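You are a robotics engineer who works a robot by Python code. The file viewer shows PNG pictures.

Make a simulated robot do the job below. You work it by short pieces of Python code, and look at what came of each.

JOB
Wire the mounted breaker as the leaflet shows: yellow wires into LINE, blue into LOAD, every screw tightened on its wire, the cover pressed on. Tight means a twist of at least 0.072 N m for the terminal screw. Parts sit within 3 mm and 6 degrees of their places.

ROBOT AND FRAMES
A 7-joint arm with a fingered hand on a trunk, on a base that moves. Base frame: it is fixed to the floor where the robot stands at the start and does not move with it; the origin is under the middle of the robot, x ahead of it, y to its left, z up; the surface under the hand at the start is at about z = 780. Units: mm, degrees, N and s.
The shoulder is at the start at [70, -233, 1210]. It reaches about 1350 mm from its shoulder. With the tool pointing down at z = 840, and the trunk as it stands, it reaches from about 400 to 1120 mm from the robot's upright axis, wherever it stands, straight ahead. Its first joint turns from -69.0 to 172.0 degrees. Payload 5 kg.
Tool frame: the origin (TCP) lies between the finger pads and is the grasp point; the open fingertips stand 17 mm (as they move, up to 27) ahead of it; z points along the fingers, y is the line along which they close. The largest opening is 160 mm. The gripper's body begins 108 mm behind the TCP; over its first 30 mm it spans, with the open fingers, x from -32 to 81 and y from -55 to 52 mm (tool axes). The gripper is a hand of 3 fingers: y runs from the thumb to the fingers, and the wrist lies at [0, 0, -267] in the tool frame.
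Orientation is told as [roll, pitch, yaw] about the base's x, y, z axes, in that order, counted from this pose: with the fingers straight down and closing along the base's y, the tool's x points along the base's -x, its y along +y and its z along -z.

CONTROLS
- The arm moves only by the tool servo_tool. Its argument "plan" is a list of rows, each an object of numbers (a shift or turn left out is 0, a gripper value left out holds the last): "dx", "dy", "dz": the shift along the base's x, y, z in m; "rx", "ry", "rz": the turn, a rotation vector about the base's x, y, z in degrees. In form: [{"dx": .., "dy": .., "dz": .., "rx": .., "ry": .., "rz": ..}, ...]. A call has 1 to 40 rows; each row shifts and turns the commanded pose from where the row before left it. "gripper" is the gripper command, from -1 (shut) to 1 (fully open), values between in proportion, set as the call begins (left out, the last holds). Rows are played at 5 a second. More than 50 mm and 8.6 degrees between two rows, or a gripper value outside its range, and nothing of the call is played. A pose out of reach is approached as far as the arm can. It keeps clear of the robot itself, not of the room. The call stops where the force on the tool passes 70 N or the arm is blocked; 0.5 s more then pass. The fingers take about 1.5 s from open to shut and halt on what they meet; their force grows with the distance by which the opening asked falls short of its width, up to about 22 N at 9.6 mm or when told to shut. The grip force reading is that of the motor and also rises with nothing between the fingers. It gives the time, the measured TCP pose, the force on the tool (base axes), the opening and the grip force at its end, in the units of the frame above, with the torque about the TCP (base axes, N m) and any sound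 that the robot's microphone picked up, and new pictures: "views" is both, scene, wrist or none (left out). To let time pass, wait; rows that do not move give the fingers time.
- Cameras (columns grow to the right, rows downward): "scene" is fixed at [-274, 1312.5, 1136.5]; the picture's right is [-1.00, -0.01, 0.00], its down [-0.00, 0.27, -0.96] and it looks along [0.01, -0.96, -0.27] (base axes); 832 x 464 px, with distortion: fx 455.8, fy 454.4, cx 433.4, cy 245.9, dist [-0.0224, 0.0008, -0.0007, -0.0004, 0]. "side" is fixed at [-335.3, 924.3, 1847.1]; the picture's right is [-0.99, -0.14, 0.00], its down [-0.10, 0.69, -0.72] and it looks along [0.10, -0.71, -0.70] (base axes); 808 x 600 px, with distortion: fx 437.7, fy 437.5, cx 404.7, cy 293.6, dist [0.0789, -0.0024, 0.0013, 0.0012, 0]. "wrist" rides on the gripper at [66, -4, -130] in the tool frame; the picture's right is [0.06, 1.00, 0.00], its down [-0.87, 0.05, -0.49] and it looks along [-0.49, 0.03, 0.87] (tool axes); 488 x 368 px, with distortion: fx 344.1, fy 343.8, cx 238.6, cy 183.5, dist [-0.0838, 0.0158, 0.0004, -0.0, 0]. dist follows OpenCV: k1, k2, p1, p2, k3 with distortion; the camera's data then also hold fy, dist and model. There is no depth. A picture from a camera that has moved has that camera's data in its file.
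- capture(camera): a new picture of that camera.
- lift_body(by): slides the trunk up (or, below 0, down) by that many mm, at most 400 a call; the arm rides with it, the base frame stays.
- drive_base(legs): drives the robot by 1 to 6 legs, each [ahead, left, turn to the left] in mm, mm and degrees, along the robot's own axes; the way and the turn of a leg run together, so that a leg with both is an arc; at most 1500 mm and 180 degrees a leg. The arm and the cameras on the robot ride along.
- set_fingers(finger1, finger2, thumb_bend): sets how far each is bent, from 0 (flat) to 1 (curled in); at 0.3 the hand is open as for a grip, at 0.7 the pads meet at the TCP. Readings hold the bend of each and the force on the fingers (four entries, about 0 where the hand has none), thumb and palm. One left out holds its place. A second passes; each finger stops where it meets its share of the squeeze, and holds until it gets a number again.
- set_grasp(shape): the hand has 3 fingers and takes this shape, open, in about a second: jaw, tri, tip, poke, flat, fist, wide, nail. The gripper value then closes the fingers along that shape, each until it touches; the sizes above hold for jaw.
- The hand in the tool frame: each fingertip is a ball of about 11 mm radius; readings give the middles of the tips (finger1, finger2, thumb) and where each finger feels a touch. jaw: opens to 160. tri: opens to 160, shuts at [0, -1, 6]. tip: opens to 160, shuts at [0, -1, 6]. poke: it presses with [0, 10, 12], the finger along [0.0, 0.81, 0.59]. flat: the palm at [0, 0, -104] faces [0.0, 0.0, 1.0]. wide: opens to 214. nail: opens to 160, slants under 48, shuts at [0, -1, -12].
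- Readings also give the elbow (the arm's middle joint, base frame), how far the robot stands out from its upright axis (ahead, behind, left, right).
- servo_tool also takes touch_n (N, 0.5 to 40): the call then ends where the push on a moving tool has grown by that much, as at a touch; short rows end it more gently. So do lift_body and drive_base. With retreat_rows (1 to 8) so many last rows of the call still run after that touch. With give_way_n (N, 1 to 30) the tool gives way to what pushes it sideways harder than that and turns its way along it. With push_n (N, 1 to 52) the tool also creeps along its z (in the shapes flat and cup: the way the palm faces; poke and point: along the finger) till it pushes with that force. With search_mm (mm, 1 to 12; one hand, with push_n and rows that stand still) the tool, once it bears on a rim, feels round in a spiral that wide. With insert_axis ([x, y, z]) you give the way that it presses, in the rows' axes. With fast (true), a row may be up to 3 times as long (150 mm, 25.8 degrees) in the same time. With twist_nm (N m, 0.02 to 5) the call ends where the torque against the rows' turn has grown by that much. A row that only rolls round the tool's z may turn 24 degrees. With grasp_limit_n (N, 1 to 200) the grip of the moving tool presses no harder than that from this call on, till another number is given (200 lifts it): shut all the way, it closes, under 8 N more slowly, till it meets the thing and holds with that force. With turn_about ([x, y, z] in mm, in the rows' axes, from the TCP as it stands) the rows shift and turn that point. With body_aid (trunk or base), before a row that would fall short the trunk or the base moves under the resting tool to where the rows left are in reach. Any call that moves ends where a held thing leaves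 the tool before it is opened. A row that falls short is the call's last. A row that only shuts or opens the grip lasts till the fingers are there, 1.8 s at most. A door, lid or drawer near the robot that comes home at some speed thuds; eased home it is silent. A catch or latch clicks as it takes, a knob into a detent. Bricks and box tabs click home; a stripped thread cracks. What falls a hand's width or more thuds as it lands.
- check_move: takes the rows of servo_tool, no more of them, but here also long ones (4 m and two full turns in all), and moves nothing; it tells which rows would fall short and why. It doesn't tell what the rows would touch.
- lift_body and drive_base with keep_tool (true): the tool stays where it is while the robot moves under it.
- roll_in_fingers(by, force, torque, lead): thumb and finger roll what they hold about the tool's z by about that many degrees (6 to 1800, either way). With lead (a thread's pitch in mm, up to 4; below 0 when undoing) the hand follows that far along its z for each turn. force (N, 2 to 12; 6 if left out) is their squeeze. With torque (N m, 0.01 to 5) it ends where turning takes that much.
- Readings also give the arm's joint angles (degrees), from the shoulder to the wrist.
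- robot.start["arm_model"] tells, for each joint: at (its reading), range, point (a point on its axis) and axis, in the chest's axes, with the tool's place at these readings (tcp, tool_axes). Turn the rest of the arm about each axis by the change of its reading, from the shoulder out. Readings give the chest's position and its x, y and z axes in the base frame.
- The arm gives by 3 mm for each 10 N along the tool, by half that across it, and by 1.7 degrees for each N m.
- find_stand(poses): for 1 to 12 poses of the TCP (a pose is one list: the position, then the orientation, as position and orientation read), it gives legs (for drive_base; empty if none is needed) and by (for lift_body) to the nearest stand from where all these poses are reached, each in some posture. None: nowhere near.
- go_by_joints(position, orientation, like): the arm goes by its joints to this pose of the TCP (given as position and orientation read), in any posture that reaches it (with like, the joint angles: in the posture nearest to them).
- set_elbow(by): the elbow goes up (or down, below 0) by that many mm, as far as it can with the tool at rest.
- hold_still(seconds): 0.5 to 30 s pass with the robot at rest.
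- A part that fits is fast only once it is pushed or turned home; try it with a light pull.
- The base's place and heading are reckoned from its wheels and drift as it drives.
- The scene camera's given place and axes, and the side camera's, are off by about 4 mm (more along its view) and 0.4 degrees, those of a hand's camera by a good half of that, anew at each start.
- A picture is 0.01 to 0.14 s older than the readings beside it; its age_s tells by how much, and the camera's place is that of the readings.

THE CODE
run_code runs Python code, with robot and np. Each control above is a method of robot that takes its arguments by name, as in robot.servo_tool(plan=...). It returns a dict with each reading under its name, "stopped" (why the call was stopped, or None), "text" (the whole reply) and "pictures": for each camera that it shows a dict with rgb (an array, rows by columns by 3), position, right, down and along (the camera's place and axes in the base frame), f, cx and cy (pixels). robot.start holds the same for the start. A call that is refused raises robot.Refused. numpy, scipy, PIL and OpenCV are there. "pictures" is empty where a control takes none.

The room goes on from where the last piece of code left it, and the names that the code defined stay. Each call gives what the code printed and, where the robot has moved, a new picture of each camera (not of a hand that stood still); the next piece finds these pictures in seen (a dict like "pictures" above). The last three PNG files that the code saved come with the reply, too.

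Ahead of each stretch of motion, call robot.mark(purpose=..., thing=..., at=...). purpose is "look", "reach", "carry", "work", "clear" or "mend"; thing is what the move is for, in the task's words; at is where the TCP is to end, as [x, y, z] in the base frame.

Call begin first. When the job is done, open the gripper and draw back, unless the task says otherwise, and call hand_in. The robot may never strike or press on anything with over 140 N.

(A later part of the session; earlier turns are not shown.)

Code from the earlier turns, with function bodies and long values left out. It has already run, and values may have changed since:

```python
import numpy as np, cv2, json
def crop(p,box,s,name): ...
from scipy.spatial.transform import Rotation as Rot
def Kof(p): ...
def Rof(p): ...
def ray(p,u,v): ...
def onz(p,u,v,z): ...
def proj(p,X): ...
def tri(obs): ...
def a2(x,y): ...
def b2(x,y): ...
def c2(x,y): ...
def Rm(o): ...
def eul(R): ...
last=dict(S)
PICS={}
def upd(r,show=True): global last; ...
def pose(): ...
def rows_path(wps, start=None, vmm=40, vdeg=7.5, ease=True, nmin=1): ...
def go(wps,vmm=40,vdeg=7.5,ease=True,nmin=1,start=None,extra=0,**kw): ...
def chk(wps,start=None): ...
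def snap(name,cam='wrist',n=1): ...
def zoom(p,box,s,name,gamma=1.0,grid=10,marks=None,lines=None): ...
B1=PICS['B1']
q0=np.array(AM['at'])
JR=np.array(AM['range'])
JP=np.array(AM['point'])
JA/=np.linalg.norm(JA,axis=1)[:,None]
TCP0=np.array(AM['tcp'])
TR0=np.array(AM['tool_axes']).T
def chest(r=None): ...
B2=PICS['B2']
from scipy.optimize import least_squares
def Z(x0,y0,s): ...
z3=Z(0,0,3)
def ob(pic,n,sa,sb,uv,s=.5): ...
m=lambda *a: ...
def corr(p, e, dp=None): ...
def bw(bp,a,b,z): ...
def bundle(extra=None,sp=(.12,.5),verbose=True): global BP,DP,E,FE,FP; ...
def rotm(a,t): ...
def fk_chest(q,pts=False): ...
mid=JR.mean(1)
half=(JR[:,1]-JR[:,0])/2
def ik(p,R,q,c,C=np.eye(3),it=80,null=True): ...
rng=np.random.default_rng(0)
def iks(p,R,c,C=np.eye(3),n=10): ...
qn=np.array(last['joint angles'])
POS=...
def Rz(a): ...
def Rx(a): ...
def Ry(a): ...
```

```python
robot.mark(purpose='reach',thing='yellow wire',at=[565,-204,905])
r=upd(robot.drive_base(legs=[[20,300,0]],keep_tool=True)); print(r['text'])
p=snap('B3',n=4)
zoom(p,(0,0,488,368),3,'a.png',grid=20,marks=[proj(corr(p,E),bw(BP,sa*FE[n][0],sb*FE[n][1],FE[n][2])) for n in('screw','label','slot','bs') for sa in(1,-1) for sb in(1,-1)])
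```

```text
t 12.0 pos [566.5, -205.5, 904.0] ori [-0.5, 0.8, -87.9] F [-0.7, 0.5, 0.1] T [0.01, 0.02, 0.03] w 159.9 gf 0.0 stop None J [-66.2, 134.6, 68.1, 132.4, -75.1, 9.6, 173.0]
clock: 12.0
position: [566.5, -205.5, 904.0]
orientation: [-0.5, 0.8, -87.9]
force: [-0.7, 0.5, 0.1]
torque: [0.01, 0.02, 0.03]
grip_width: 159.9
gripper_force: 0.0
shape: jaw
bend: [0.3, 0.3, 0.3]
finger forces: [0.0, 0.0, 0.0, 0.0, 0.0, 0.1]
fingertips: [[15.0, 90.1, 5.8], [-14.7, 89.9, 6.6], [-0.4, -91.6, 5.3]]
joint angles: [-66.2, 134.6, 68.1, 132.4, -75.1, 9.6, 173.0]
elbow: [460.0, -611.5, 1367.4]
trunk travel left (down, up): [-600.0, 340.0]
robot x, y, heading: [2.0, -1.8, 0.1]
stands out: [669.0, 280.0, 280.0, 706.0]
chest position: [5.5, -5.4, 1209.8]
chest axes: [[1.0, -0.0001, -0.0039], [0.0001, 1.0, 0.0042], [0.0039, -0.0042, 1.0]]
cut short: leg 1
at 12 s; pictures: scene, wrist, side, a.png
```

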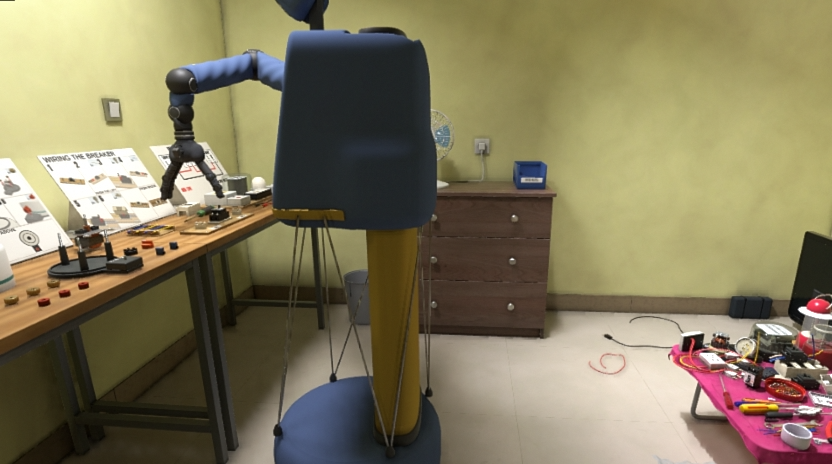

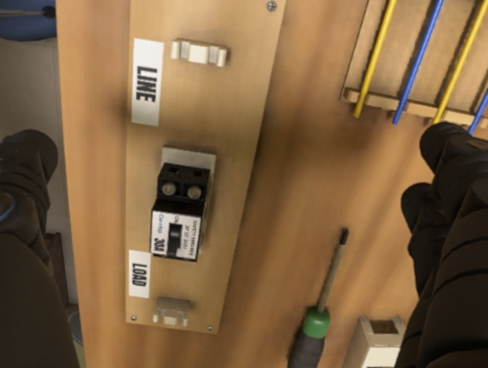

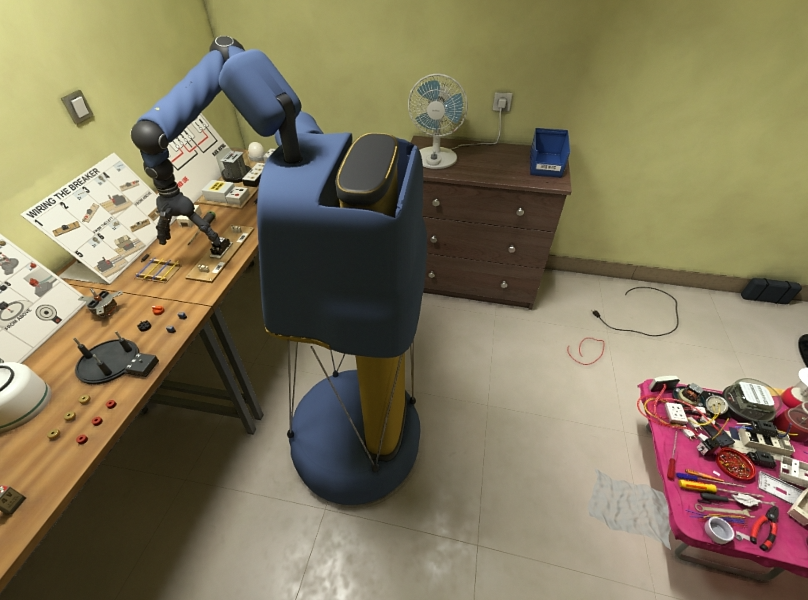

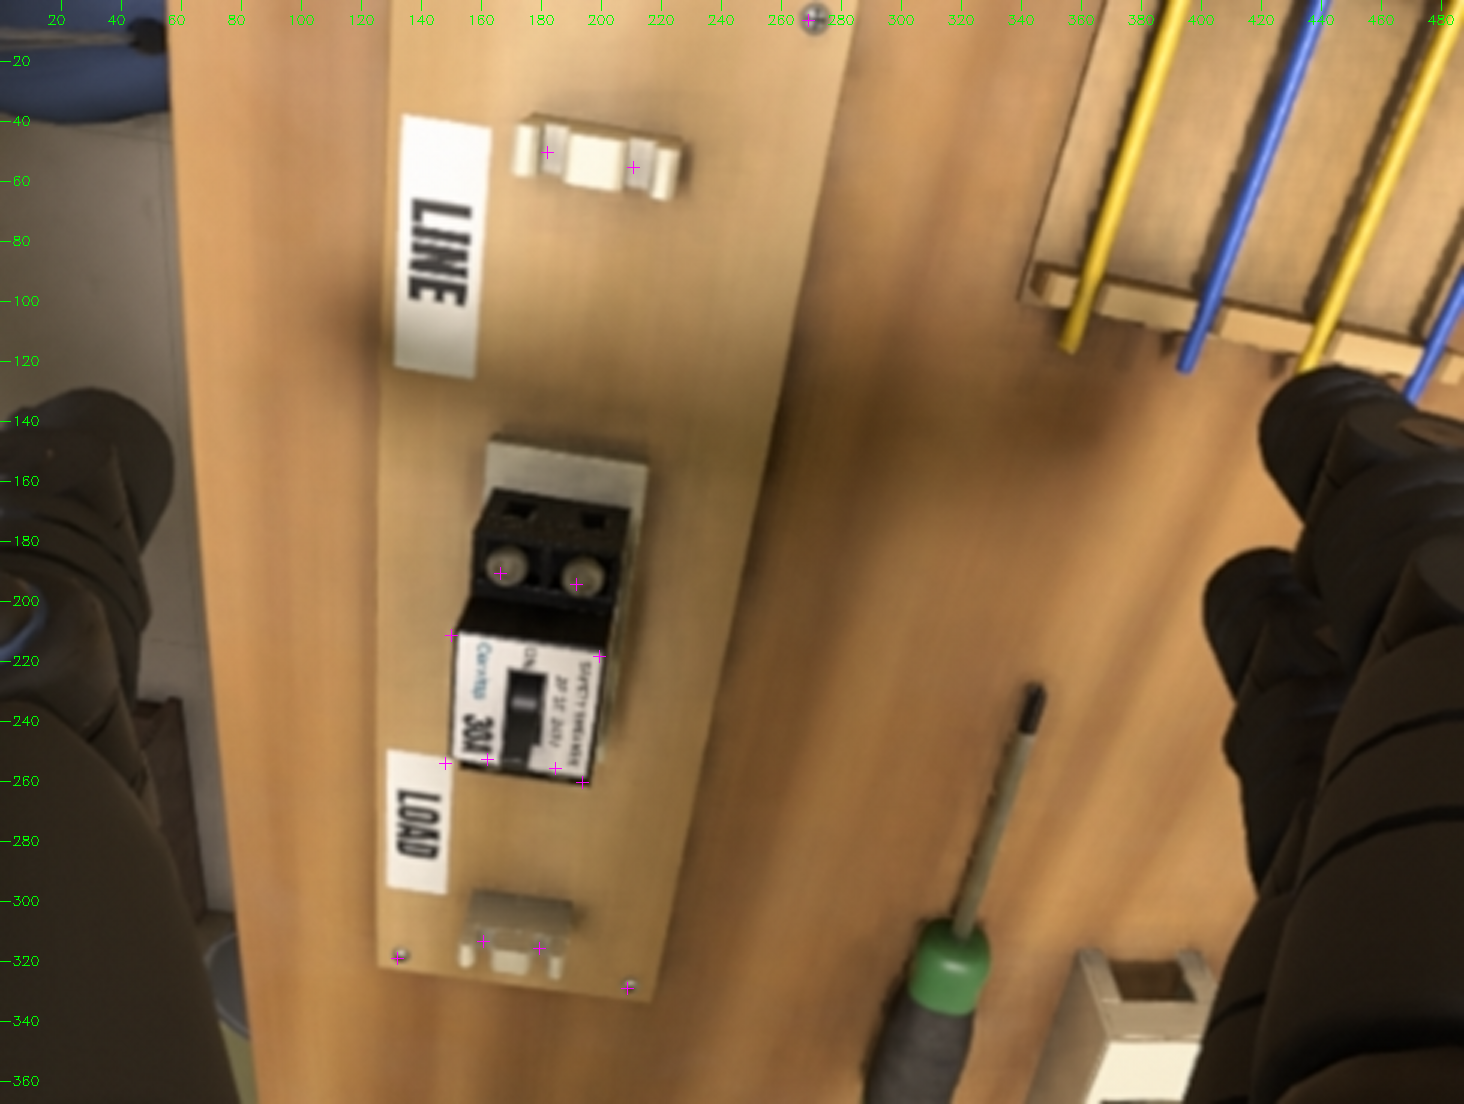

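```python
B1c=corr(B1,E,DP['B1']);B2c=corr(B2,E,DP['B2'])
zr=Z(45,270,10)
for n,a,b in [('y2 tail',(817,280),(1067,352)),('b2 tail',(511,247),(1182,371))]:
    print(n,tri([(B1c,*zr(*a)),(B2c,*z3(*b))]))
for n,a in [('y2 ins',(862,922)),('y2 tip',(871,975)),('b2 ins',(602,895)),('b2 tip',(613,948)),('y1 tail',(208,212)),('y1 ins',(340,872)),('y1 tip',(360,921))]:
    print(n,onz(B1c,*zr(*a),800))
for dy in(110,150,200):
    s=ik([660,-150,880],Rm([0,0,-92]),[-50,125,40,120,-50,10,160],np.array([24,-5+dy,1209.]));print(dy,s)
chk([([572,-222,895],Rm([0,0,-80]))])
print(ik([572,-222,895],Rm([0,0,-80]),qn,np.array([4,-5,1209.])))
```

```text
y2 tail (array([ 648.24, -207.5 ,  798.66]), [array([-0.2 ,  0.04]), array([-0.26, -0.06])])
b2 tail (array([ 678.32, -209.21,  798.05]), [array([ 0.06, -0.02]), array([0.08, 0.02])])
y2 ins [ 655.82 -100.53  800.  ]
y2 tip [656.05 -89.78 800.  ]
b2 ins [ 685.6  -102.94  800.  ]
b2 tip [686.03 -92.3  800.  ]
y1 tail [ 707.01 -213.81  800.  ]
y1 ins [ 715.89 -104.22  800.  ]
y1 tip [715.5  -94.56 800.  ]
110 (array([-55.59, 137.97,  45.73, 122.57, -60.28,  11.17, 165.61]), np.float64(1.436871425778272e-13), np.float64(6.392223217719817), array([ 463.99, -476.39, 1438.18]))
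150 (array([-52.85, 135.36,  41.47, 122.16, -59.35,  11.53, 161.51]), np.float64(2.788505570987387e-13), np.float64(10.488797802575931), array([ 439.56, -457.27, 1443.38]))
200 (array([-49.42, 132.32,  36.18, 121.12, -58.51,  12.1 , 156.14]), np.float64(2.0036962625391263e-13), np.float64(14.676360212481654), array([ 409.51, -430.63, 1447.57]))
every row is in reach
fingertips at the last pose, as now bent (base frame): [[657.0, -192.0, 889.0], [662.0, -222.0, 889.0], [480.0, -239.0, 891.0]]
(array([-53.91, 138.84,  48.35, 131.82, -60.58,   9.72, 163.33]), np.float64(2.173027707270985e-12), np.float64(8.158985403401914), array([ 441.43, -578.78, 1453.6 ]))
at 12 s; pictures: scene, wrist, side
```

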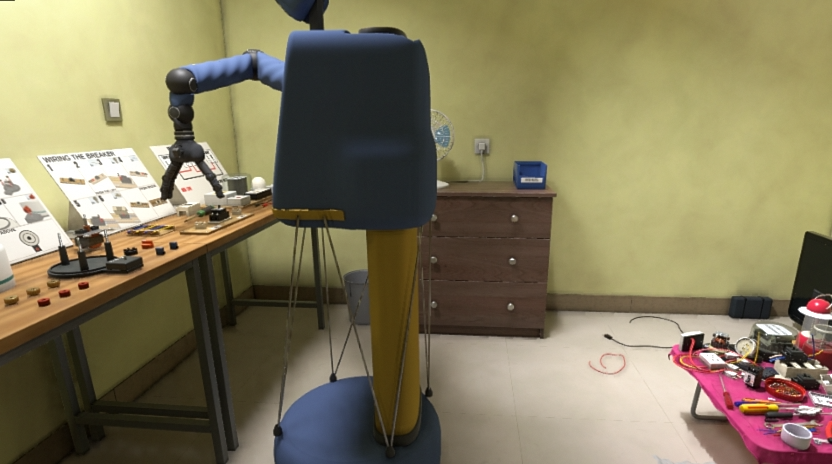

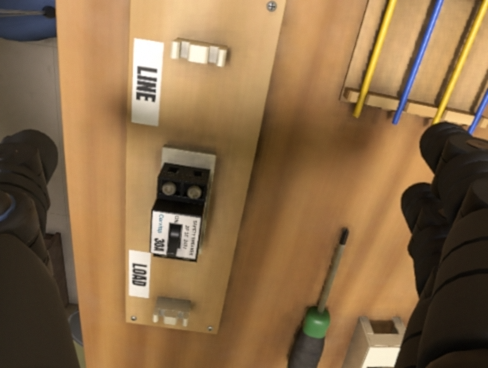

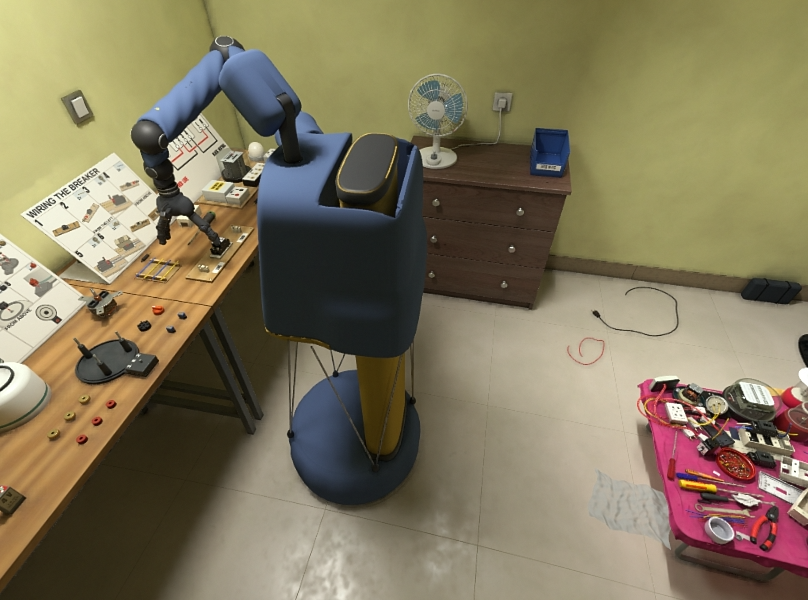

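```python
robot.mark(purpose='mend',thing='arm posture for the yellow wire',at=[574,-226,898])
go([([574,-226,898],Rm([0,0,-80]))])
q=np.array(last['joint angles']); print(np.minimum(q-JR[:,0],JR[:,1]-q))
r=upd(robot.drive_base(legs=[[20,300,0]],keep_tool=True)); print(r['text'])
```

```text
t 13.1 pos [574.5, -226.0, 896.8] ori [0.1, 0.1, -79.7] F [0.6, 0.7, -0.3] T [-0.01, 0.01, -0.02] w 159.9 gf 0.1 stop None J [-63.3, 134.0, 62.7, 131.9, -72.5, 8.5, 162.6]
[  2.7  13.   84.3  12.1  11.5 106.5   9.4]
t 19.7 pos [574.0, -226.1, 896.3] ori [0.1, 0.1, -79.6] F [0.8, -0.8, -1.2] T [0.01, 0.0, 0.0] w 159.9 gf 0.2 stop None J [-47.5, 104.0, 47.1, 123.0, -83.9, 7.0, 123.5]
clock: 19.7
position: [574.0, -226.1, 896.3]
orientation: [0.1, 0.1, -79.6]
force: [0.8, -0.8, -1.2]
torque: [0.01, 0.0, 0.0]
grip_width: 159.9
gripper_force: 0.2
shape: jaw
bend: [0.3, 0.3, 0.3]
finger forces: [0.0, 0.0, 0.0, 0.1, 0.1, 0.0]
fingertips: [[15.0, 90.1, 5.8], [-14.7, 89.9, 6.6], [-0.4, -91.6, 5.3]]
joint angles: [-47.5, 104.0, 47.1, 123.0, -83.9, 7.0, 123.5]
elbow: [227.9, -470.8, 1305.4]
trunk travel left (down, up): [-603.0, 337.0]
robot x, y, heading: [18.7, 296.6, 0.2]
stands out: [658.0, 280.0, 280.0, 872.0]
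chest position: [21.0, 290.2, 1213.2]
chest axes: [[1.0, 0.0023, -0.0027], [-0.0023, 1.0, 0.006], [0.0028, -0.006, 1.0]]
at 20 s; pictures: scene, wrist, side
```

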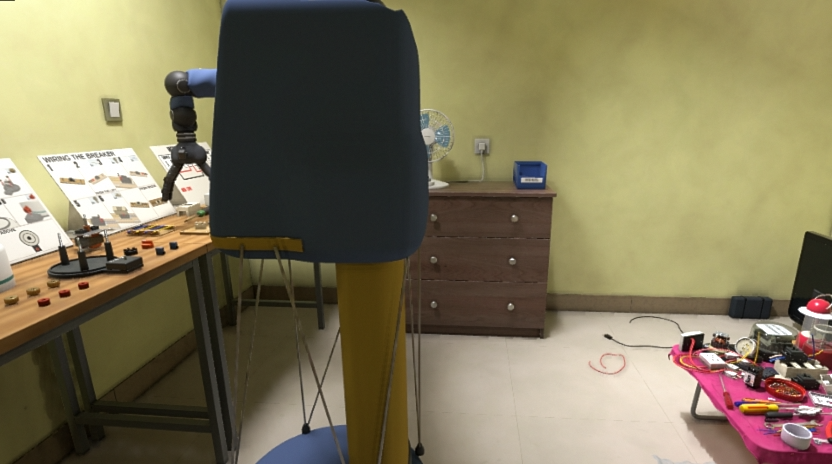

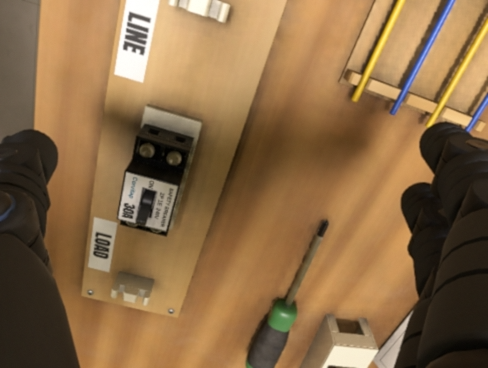

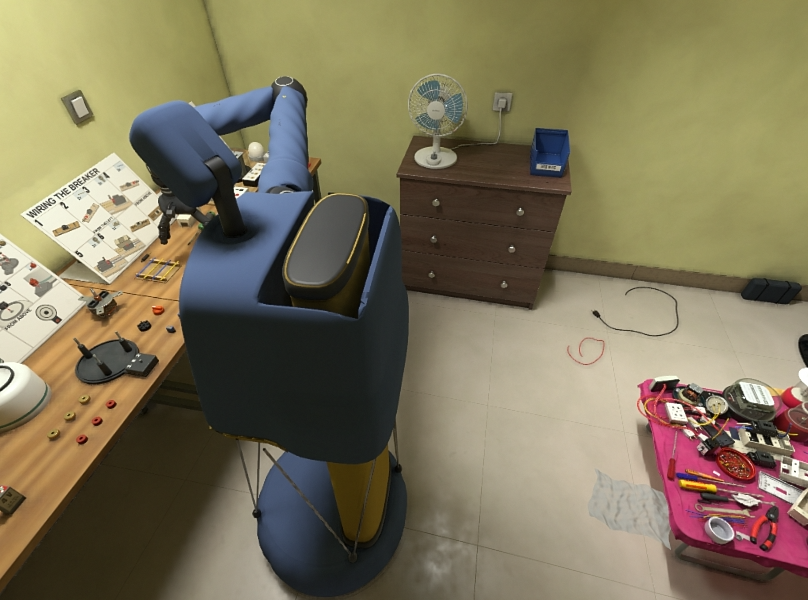

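```python
def ortho(p,X,hx,hy,res=.25,yaw=0.,gray=True):
    # rows run along +b (y), columns along +a (x)
    a=np.arange(-hx,hx+1e-6,res); b=np.arange(-hy,hy+1e-6,res); A,B=np.meshgrid(a,b)
    c,s=np.cos(np.radians(yaw)),np.sin(np.radians(yaw))
    W=np.stack([X[0]+c*A-s*B,X[1]+s*A+c*B,np.full_like(A,X[2])],-1).reshape(-1,3)
    C=(W-p['position'])@Rof(p).T; x=C[:,0]/C[:,2]; y=C[:,1]/C[:,2]; r2=x*x+y*y; k=p['dist']
    f=1+k[0]*r2+k[1]*r2*r2
    u=p['f']*(x*f+2*k[2]*x*y+k[3]*(r2+2*x*x))+p['cx']; v=p['fy']*(y*f+k[2]*(r2+2*y*y)+2*k[3]*x*y)+p['cy']
    im=p['rgb'].astype(np.float32)
    o=cv2.remap(im,u.reshape(A.shape).astype(np.float32),v.reshape(A.shape).astype(np.float32),cv2.INTER_CUBIC,borderMode=cv2.BORDER_CONSTANT)
    return o.mean(2) if gray else o
def match(ref,cur,X,hx,hy,srch=7,Xc=None,res=.25):
    Xc=X if Xc is None else Xc
    T=ortho(ref,X,hx,hy,res,BP[2]); I=ortho(cur,Xc,hx+srch,hy+srch,res,BP[2])
    hp=lambda m:cv2.GaussianBlur(m,(0,0),1.5)-cv2.GaussianBlur(m,(0,0),12)
    M=cv2.matchTemplate(hp(I),hp(T),cv2.TM_CCOEFF_NORMED); _,sc_,_,(i,j)=cv2.minMaxLoc(M)
    di=dj=0
    if 0<i<M.shape[1]-1 and 0<j<M.shape[0]-1:
        di=.5*(M[j,i-1]-M[j,i+1])/(M[j,i-1]-2*M[j,i]+M[j,i+1]); dj=.5*(M[j-1,i]-M[j+1,i])/(M[j-1,i]-2*M[j,i]+M[j+1,i])
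    else: sc_=0
    d=Rz(BP[2])@np.array([(i+di)*res-srch,(j+dj)*res-srch,0])
    return proj(cur,Xc+d),sc_,d
BP0=BP.copy(); FE_0={k:v.copy() for k,v in FE.items()}
def marks_():
    F=FE_0; zb_=F['bc'][2]
    L=[('label',B2c,bw(BP0,0,0,F['label'][2]),13,15,1)]
    L=[('labA',B2c,bw(BP0,-11,0,F['label'][2]),5,17),('labB',B2c,bw(BP0,11,0,F['label'][2]),5,17),
       ('LINE',B2c,onz(B2c,147,86,zb_),12,20),('LOAD',B1c,onz(B1c,323,134,zb_),12,20),
       ('gLINE',B2c,bw(BP0,0,121.8,F['gO'][2]),5.5,6),('gLOAD',B1c,bw(BP0,0,-121.8,F['gO'][2]),5.5,6),
       ('plLINE',B2c,bw(BP0,0,F['plateT'][1],F['plateT'][2]),23,4),('plLOAD',B1c,bw(BP0,0,-F['plateT'][1],F['plateT'][2]),23,4)]
    for sa,sb,ref in[(1,1,B2c),(1,-1,B1c),(-1,-1,B1c),(-1,1,B1c)]: L.append(('bs%d%d'%(sa,sb),ref,bw(BP0,sa*F['bs'][0],sb*F['bs'][1],F['bs'][2]),5,5))
    return L
MK=marks_(); OFF=np.zeros(3)
def register(p,thr=.7,skip=(),verbose=True):
    # shift of the board (as seen by this picture) from the first model
    pc=corr(p,E); ob_=[]
    for n,ref,X,hx,hy in MK:
        if n in skip: continue
        c=(X+OFF-pc['position'])@Rof(pc).T
        if c[2]<20 or np.hypot(c[0],c[1])/c[2]>1: continue
        uv=proj(pc,X+OFF)
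        if not(8<uv[0]<480 and 8<uv[1]<360): continue
        u,s_,d=match(ref,pc,X,hx,hy,Xc=X+OFF)
        if verbose: print('  ',n,round(s_,2),d+OFF,u)
        if s_>thr: ob_.append((X,u))
    def f(x): return np.r_[np.ravel([proj(pc,Rz(x[3])@(X-[BP0[0],BP0[1],0])+[BP0[0],BP0[1],0]+x[:3])-u for X,u in ob_])/.4,(x[:3]-OFF)/[3,3,1.5],x[3]/.3]
    s=least_squares(f,np.r_[OFF,0],loss='soft_l1'); 
    if verbose: print('offset',s.x,'n',len(ob_),'res',np.round(s.fun[:-4]*.4,1))
    return s.x
p=snap('B4',n=4); o4=register(p)
robot.mark(purpose='reach',thing='yellow wire',at=[652,-150,850])
r=upd(robot.set_grasp(shape='nail')); print(r['text'])
```

```text
labA 0.95 [-0.54  3.01  0.  ] [130.08 198.19]
   labB 0.88 [-0.54  3.08  0.  ] [163.26 206.84]
   LINE 0.9 [-0.36  2.85  0.  ] [136.5   33.91]
   LOAD 0.94 [-0.68  3.03  0.  ] [101.61 245.64]
   gLINE 0.55 [0.86 1.38 0.  ] [199.7    6.74]
   gLOAD 0.75 [-1.2   3.03  0.  ] [128.8 297.6]
   plLINE 0.97 [-0.49  2.7   0.  ] [173.18 114.2 ]
   plLOAD 0.81 [-4.86  1.24  0.  ] [141.98 225.12]
   bs1-1 0.47 [ 3.47 -6.4   0.  ] [173.63 317.81]
   bs-1-1 0.56 [-0.32  1.22  0.  ] [ 90.19 293.95]
offset [-0.68  2.69 -0.24 -0.18] n 7 res [-0.1  0.1 -0.2  0.3  0.   0.  -0.2 -0.1  0.2  0.1 -0.  -0.1  5.1 -0.6]
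t 20.6 pos [574.1, -225.8, 896.8] ori [0.1, 0.1, -79.6] F [0.0, -0.4, -0.3] T [0.0, -0.02, 0.03] w 159.9 gf 0.1 stop None J [-47.5, 104.1, 47.1, 123.0, -83.9, 7.0, 123.5]
clock: 20.6
position: [574.1, -225.8, 896.8]
orientation: [0.1, 0.1, -79.6]
force: [0.0, -0.4, -0.3]
torque: [0.0, -0.02, 0.03]
grip_width: 159.9
gripper_force: 0.1
shape: nail
bend: [0.3, 0.3, 0.3]
finger forces: [0.1, 0.1, 0.0, 0.1, 0.0, 0.0]
fingertips: [[15.0, 90.1, 5.8], [-14.7, 89.9, 6.6], [-0.4, -91.6, 5.3]]
joint angles: [-47.5, 104.1, 47.1, 123.0, -83.9, 7.0, 123.5]
elbow: [229.0, -472.5, 1303.0]
trunk travel left (down, up): [-603.0, 337.0]
robot x, y, heading: [18.7, 296.5, 0.2]
stands out: [659.0, 280.0, 280.0, 872.0]
chest position: [21.0, 290.4, 1213.2]
chest axes: [[1.0, 0.0023, -0.0027], [-0.0023, 1.0, 0.0058], [0.0028, -0.0058, 1.0]]
at 21 s; pictures: scene, wrist, side
```

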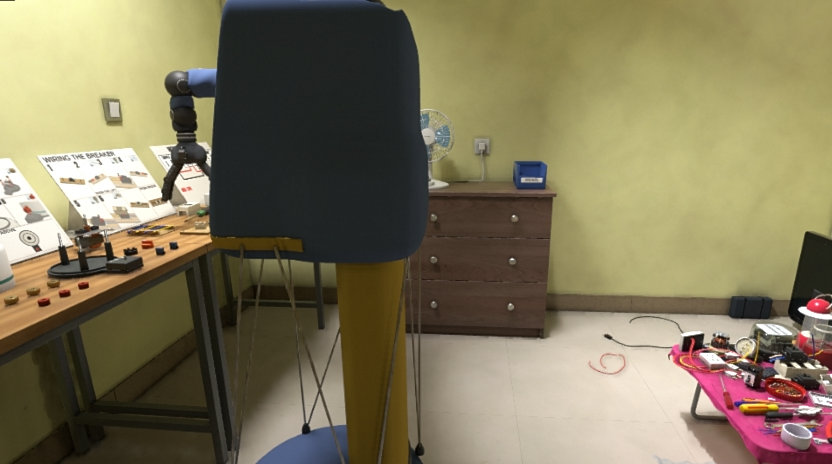

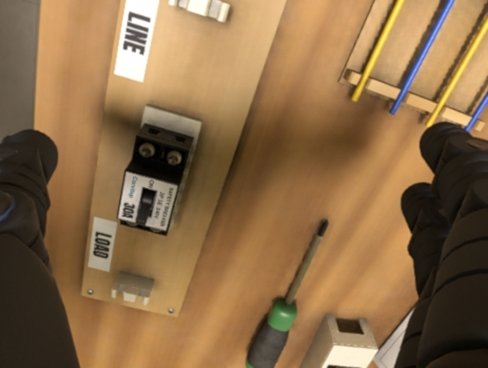

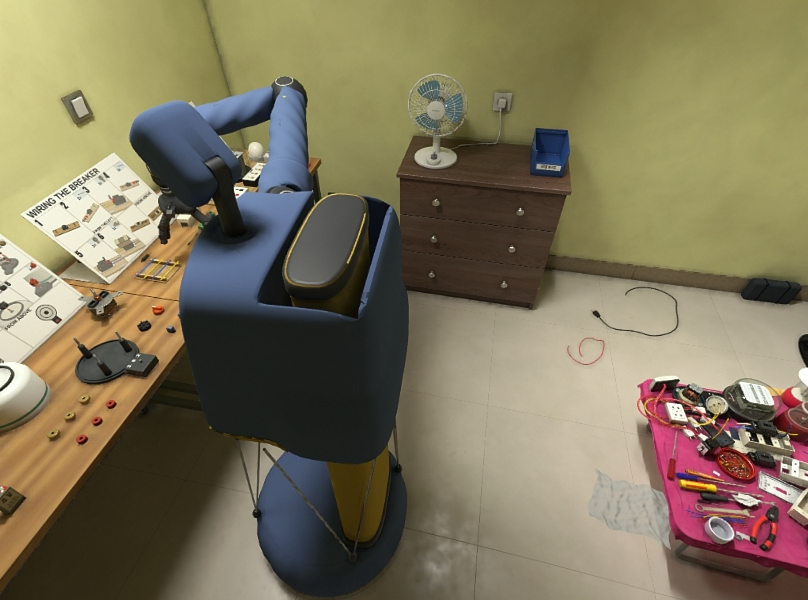

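```python
OFF=np.array([-.6,2.9,-.2])
def ok(wps,start=None,**k):
    r=robot.check_move(plan=rows_path(wps,start,**k)); t=r['text']
    if not t.startswith('every row'): print(t); raise RuntimeError('not in reach')
gv=lambda w:w/80-1
wps=[([652,-148,850],Rm([0,0,-94]))]; ok(wps)
r=go(wps,gripper=gv(16),vmm=25,extra=3); print(r['fingertips'],r['bend'])
p=snap('W1',n=4); zoom(p,(0,0,488,368),3,'a.png',grid=20,gamma=.7)
```

```text
t 22.9 pos [649.6, -148.5, 848.4] ori [-0.3, -0.1, -94.1] F [0.4, -0.1, 0.2] T [-0.01, 0.05, 0.03] w 36.2 gf 0.0 stop None J [-51.6, 121.2, 37.9, 118.3, -65.9, 8.1, 146.7]
[[15.2, 20.7, -12.2], [-15.7, 21.2, -12.4], [-0.1, -31.4, -12.9]] [0.71, 0.71, 0.5]
at 23 s; pictures: scene, wrist, side, a.png
```

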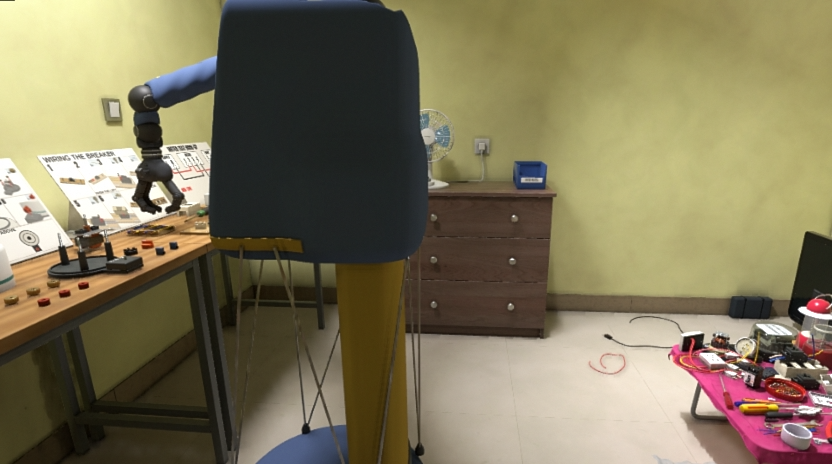

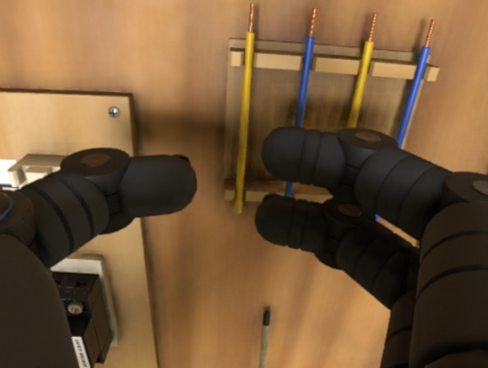

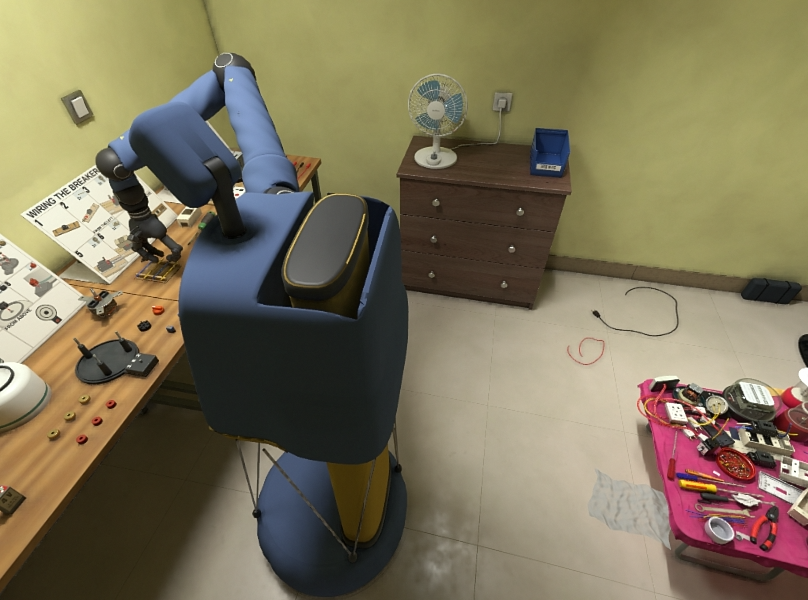

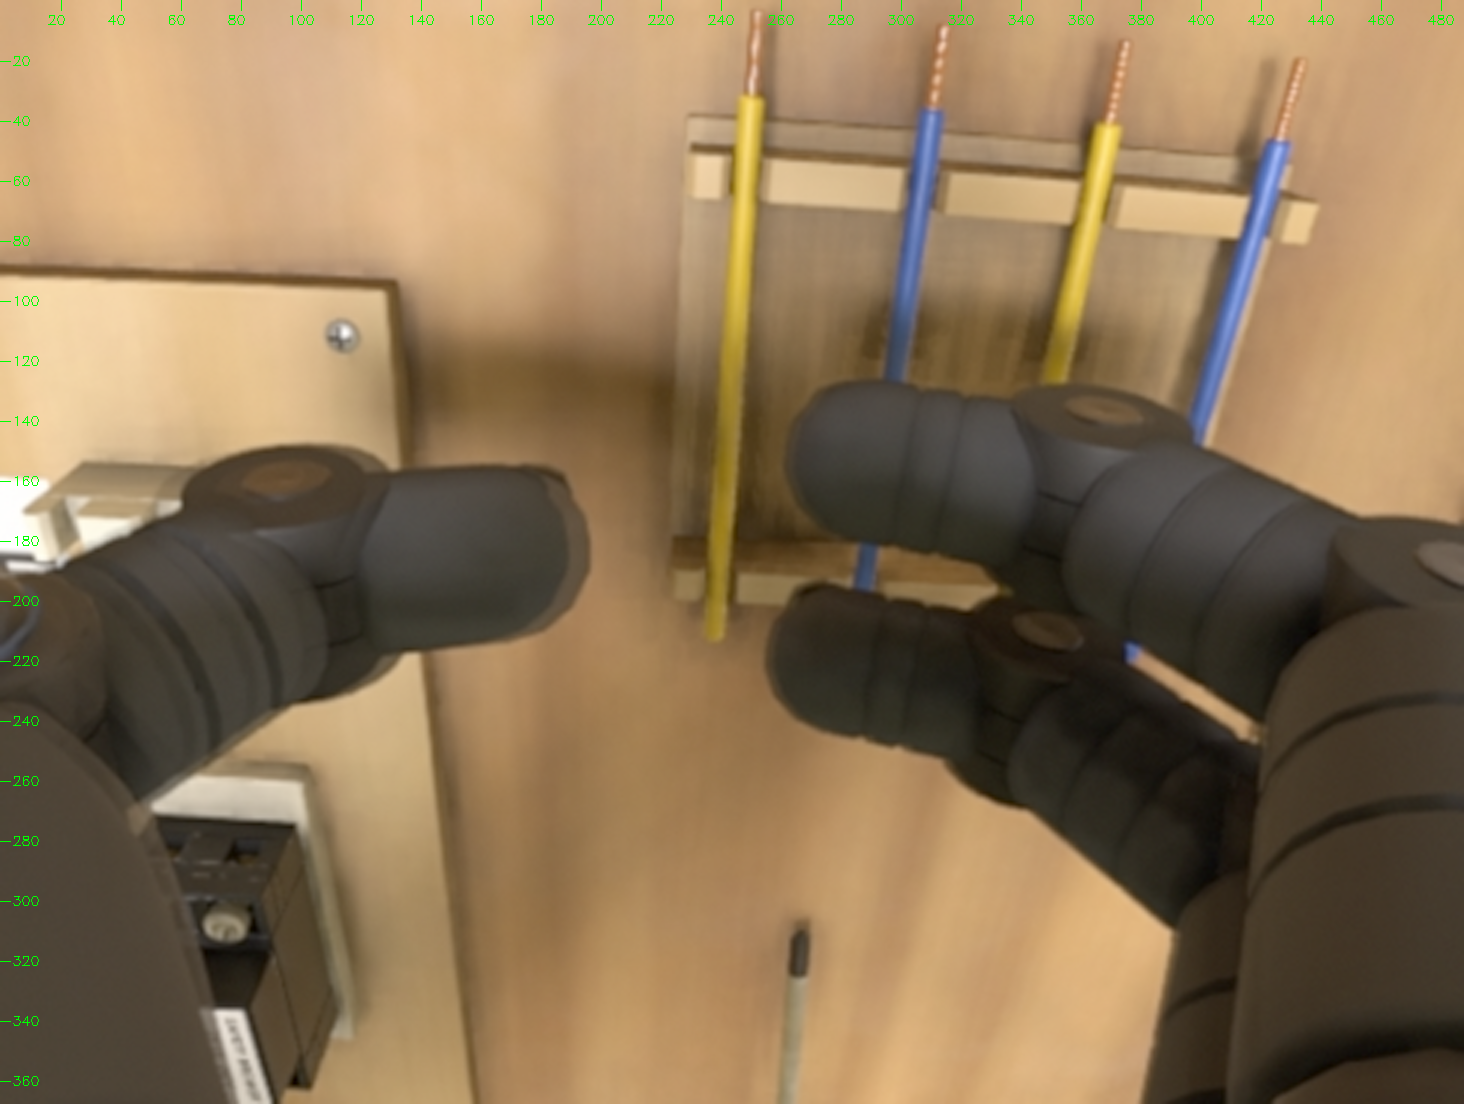

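```python
r=robot.capture(camera='wrist'); print(r['text'])
upd(r) if 'position' in r else None
p=snap('W1',n=6); zoom(p,(150,120,340,270),7,'a.png',gamma=.5)
zoom(p,(220,0,450,90),6,'b.png')
sc1=snap('s1','scene',6); zoom(sc1,(125,160,200,240),12,'c.png',gamma=.6)
```

```text
taken
at 23 s; pictures: a.png, b.png, c.png
```

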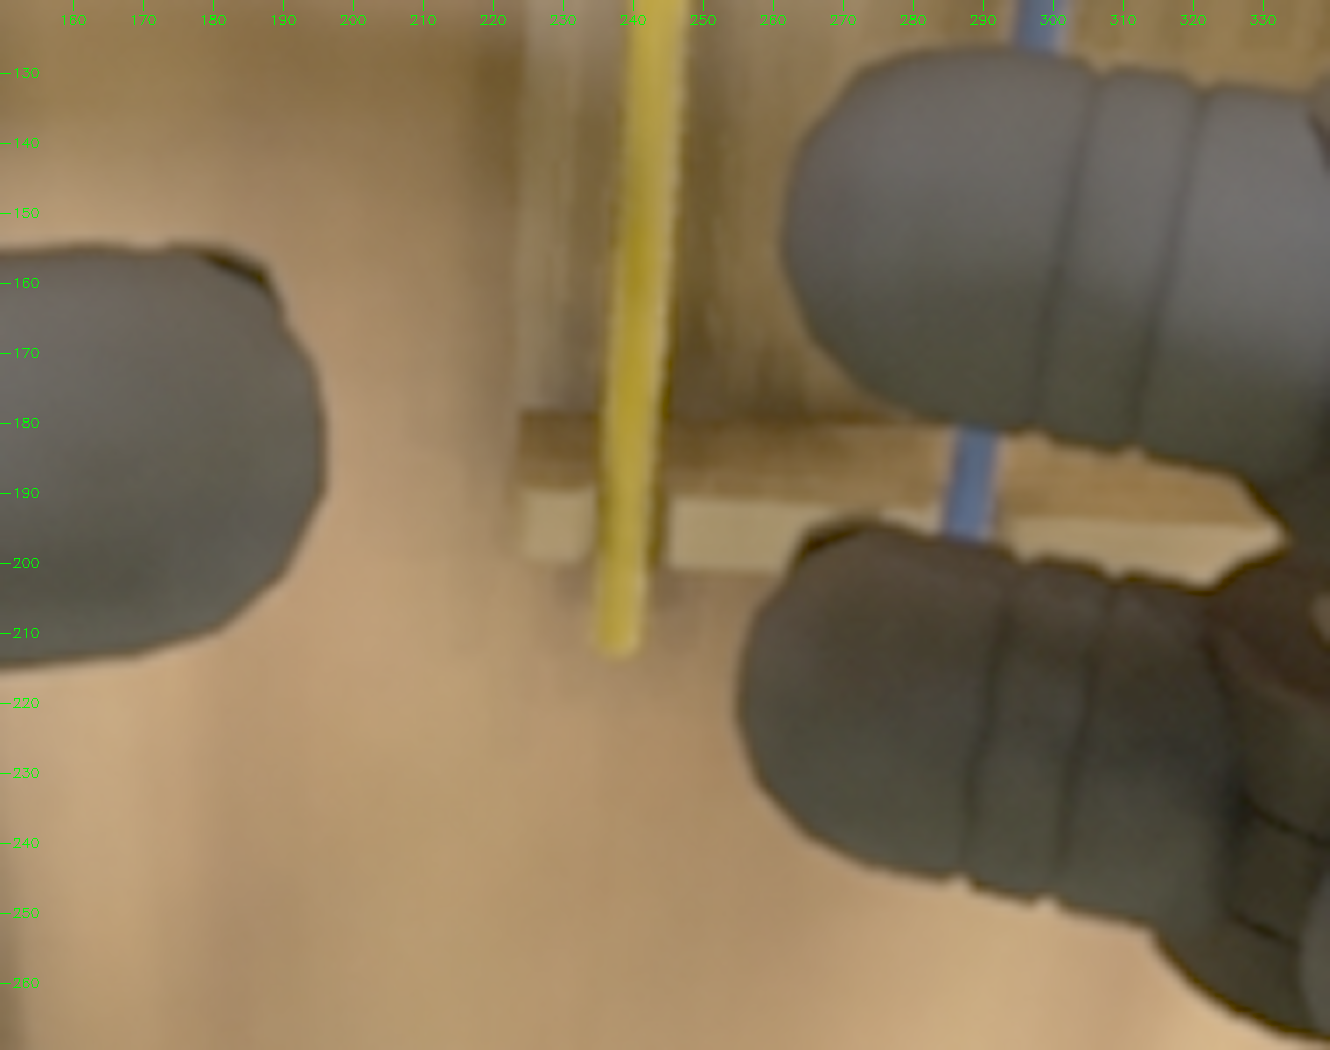

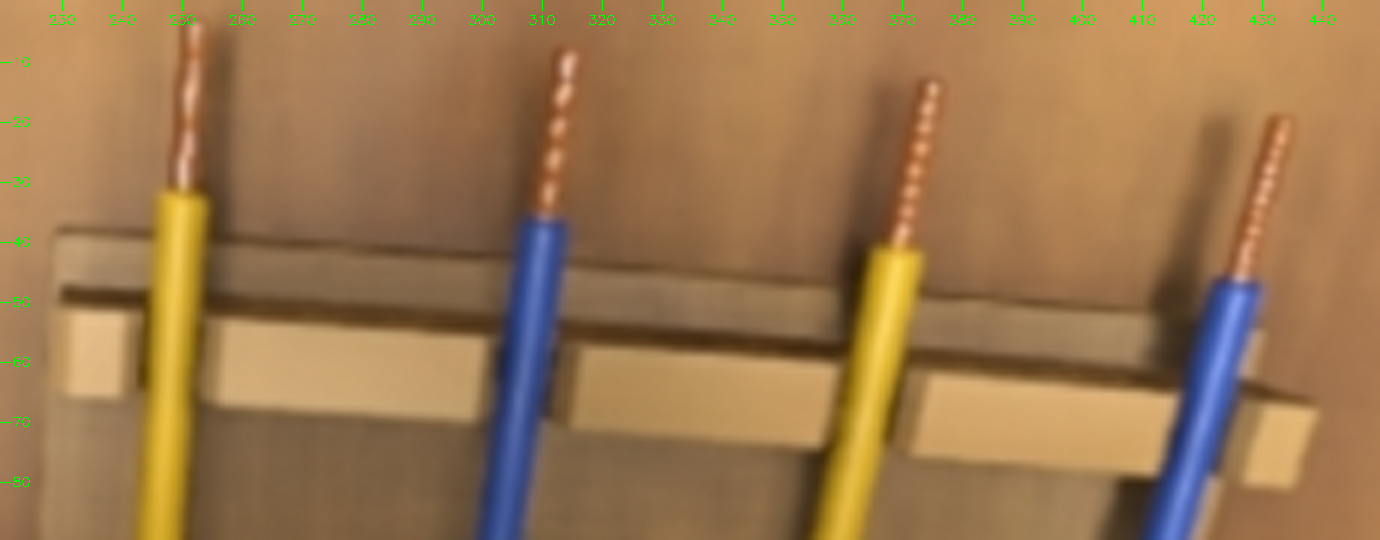

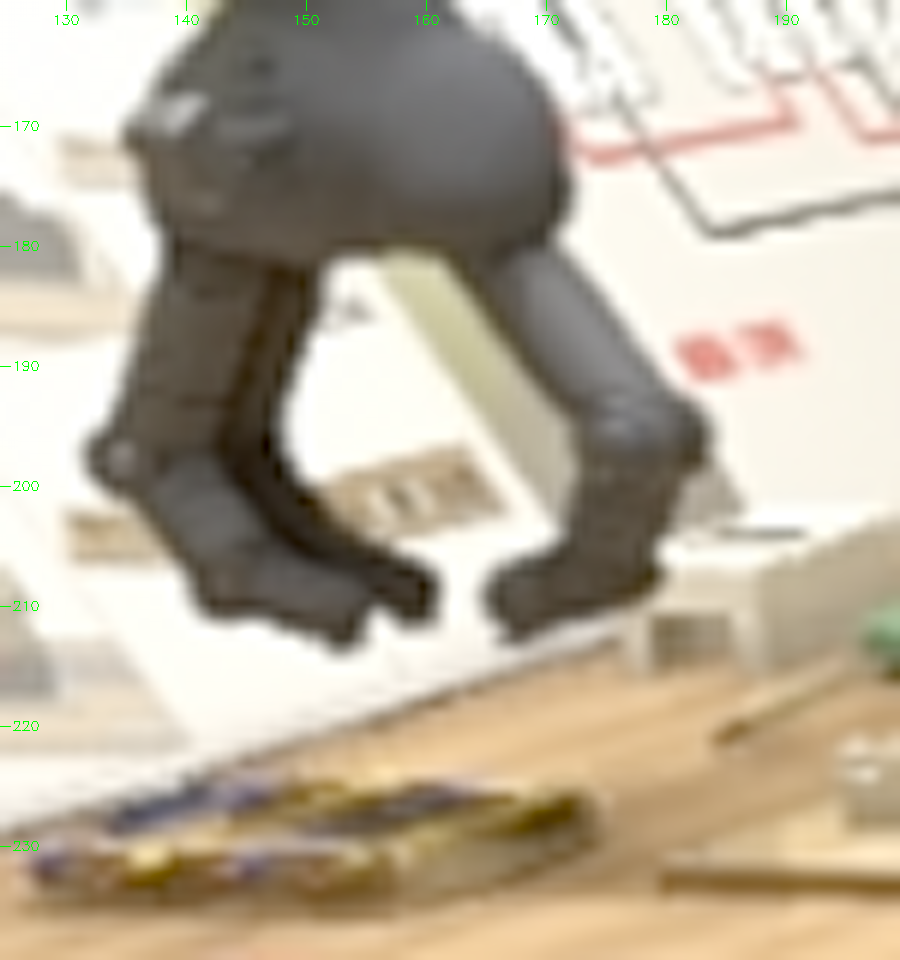

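```python
W1=PICS['W1']; W1c=corr(W1,E); B4c=corr(PICS['B4'],E)
def shifted(pc,d):
    q=dict(pc); q['position']=pc['position']+d; return q
B1s=shifted(B1c,OFF); B2s=shifted(B2c,OFF)
zw=Z(220,0,6); za2=Z(150,120,7)
for n,a,b in [('y2 ins',(183,193),(862,922)),('b2 ins',(545,219),(602,895)),('y1 ins',(896,250),(340,872))]:
    print(n,tri([(W1c,*zw(*a)),(B1s,*zr(*b))]))
print('y2 tail',tri([(W1c,*za2(617,648)),(B1s,*zr(817,280)),(B2s,*z3(1067,352))]))
zW=798.5
for n,a in dict(y2tip=(195,20),y2ins=(183,193),b2tip=(571,48),b2ins=(545,219),y1tip=(933,80),y1ins=(896,250),b1tip=(1281,115),b1ins=(1236,281),railo=(218,320),raili=(214,405)).items(): print(n,onz(W1c,*zw(*a),zW+(1 if 'rail' in n else 0)))
print('y2 tail',onz(W1c,*za2(617,648),zW),'rail2',onz(W1c,*za2(670,497),zW+1),onz(W1c,*za2(668,568),zW+1))
o=register(W1)
print('sd tip',tri([(W1c,*z3(801,927)),(B1s,*z3(268,599))]))
```

```text
y2 ins (array([655.31, -97.75, 799.87]), [array([-0.24, -0.06]), array([-0.1 , -0.01])])
b2 ins (array([685.06, -99.89, 799.71]), [array([-0.01, -0.  ]), array([-0.,  0.])])
y1 ins (array([ 714.67, -102.1 ,  800.21]), [array([0.57, 0.14]), array([ 0.26, -0.04])])
y2 tail (array([ 647.79, -204.61,  798.4 ]), [array([-0.4 , -0.07]), array([-0.34, -0.02]), array([-0.08, -0.05])])
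y2tip [656.38 -84.91 798.5 ]
y2ins [655.46 -97.91 798.5 ]
b2tip [686.38 -87.   798.5 ]
b2ins [ 685.29 -100.03  798.5 ]
y1tip [716.05 -89.04 798.5 ]
y1ins [ 714.99 -102.24  798.5 ]
b1tip [745.71 -91.04 798.5 ]
b1ins [ 744.84 -104.23  798.5 ]
railo [ 658.38 -107.86  799.5 ]
raili [ 658.12 -114.83  799.5 ]
y2 tail [ 648.05 -204.6   798.5 ] rail2 [ 652.88 -188.04  799.5 ] [ 652.69 -195.37  799.5 ]
   labA 0 [ 6.65  6.14 -0.2 ] [ 55.44 348.8 ]
   labB 0.6 [ 4.72  5.56 -0.2 ] [ 84.44 351.61]
   LINE 0.2 [-3.85  4.63 -0.2 ] [  7.55 198.4 ]
   gLINE 0 [ 5.9  -4.33 -0.2 ] [ 50.23 192.56]
   plLINE 0.52 [ 0.58  4.32 -0.2 ] [ 72.25 258.59]
   plLOAD 0.08 [-6.64  9.67 -0.2 ] [ 85.28 340.5 ]
   bs11 0.6 [ 2.58 -3.74 -0.2 ] [120.67 124.35]
offset [-0.6  2.9 -0.2  0. ] n 0 res []
sd tip (array([ 670.64, -310.19,  786.25]), [array([0.03, 0.01]), array([0.03, 0.  ])])
at 23 s; pictures: none, as the robot has not moved
```

```python
WD=np.array([np.sin(np.radians(4)),np.cos(np.radians(4)),0])
WT=dict(y2=np.array([656.4,-84.9,799.]),b2=np.array([686.35,-87.,799.]),y1=np.array([716.2,-89.1,799.]),b1=np.array([746.,-91.1,799.]))
g=WT['y2']-57.5*WD; print(g)
r=upd(robot.set_grasp(shape='jaw'))
robot.mark(purpose='reach',thing='yellow wire',at=[g[0],g[1],807])
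r=go([([g[0],g[1],832],Rm([0,0,-94]))],gripper=gv(11),nmin=8,extra=3); print(r['fingertips'],r['bend'])
def still(t=.5):
    return upd(robot.hold_still(seconds=t))
r=still(); print(r['fingertips'],r['bend'])
p=snap('W2',n=5); zoom(p,(0,0,488,368),3,'a.png',grid=20,gamma=.7)
sc1=snap('s1','scene',6); zoom(sc1,(125,160,200,240),12,'c.png',gamma=.6)
```

```text
[ 652.39 -142.26  799.  ]
t 24.1 pos [649.5, -148.5, 848.5] ori [-0.3, -0.1, -94.1] F [-0.1, 0.4, -0.4] T [-0.01, 0.04, -0.02] w 155.9 gf 0.0 stop None J [-51.6, 121.2, 37.9, 118.3, -65.9, 8.1, 146.7]
t 26.8 pos [655.6, -141.4, 833.8] ori [0.2, -0.1, -94.1] F [1.0, 0.2, 0.0] T [0.0, -0.02, -0.01] w 14.4 gf 0.0 stop None J [-53.2, 122.1, 37.9, 118.1, -64.2, 6.9, 147.4]
[[15.2, 15.7, 6.0], [-15.3, 15.3, 5.3], [0.4, -20.6, 4.2]] [0.68, 0.68, 0.65]
t 27.4 pos [655.5, -141.4, 833.8] ori [0.2, -0.1, -94.1] F [0.6, -0.7, 0.3] T [-0.03, 0.0, -0.01] w 10.9 gf 0.1 stop None J [-53.2, 122.1, 37.9, 118.1, -64.2, 6.9, 147.4]
[[14.7, 15.3, 5.4], [-14.8, 15.5, 5.3], [-0.2, -17.8, 5.0]] [0.67, 0.67, 0.67]
at 27 s; pictures: scene, wrist, side, a.png, c.png
```

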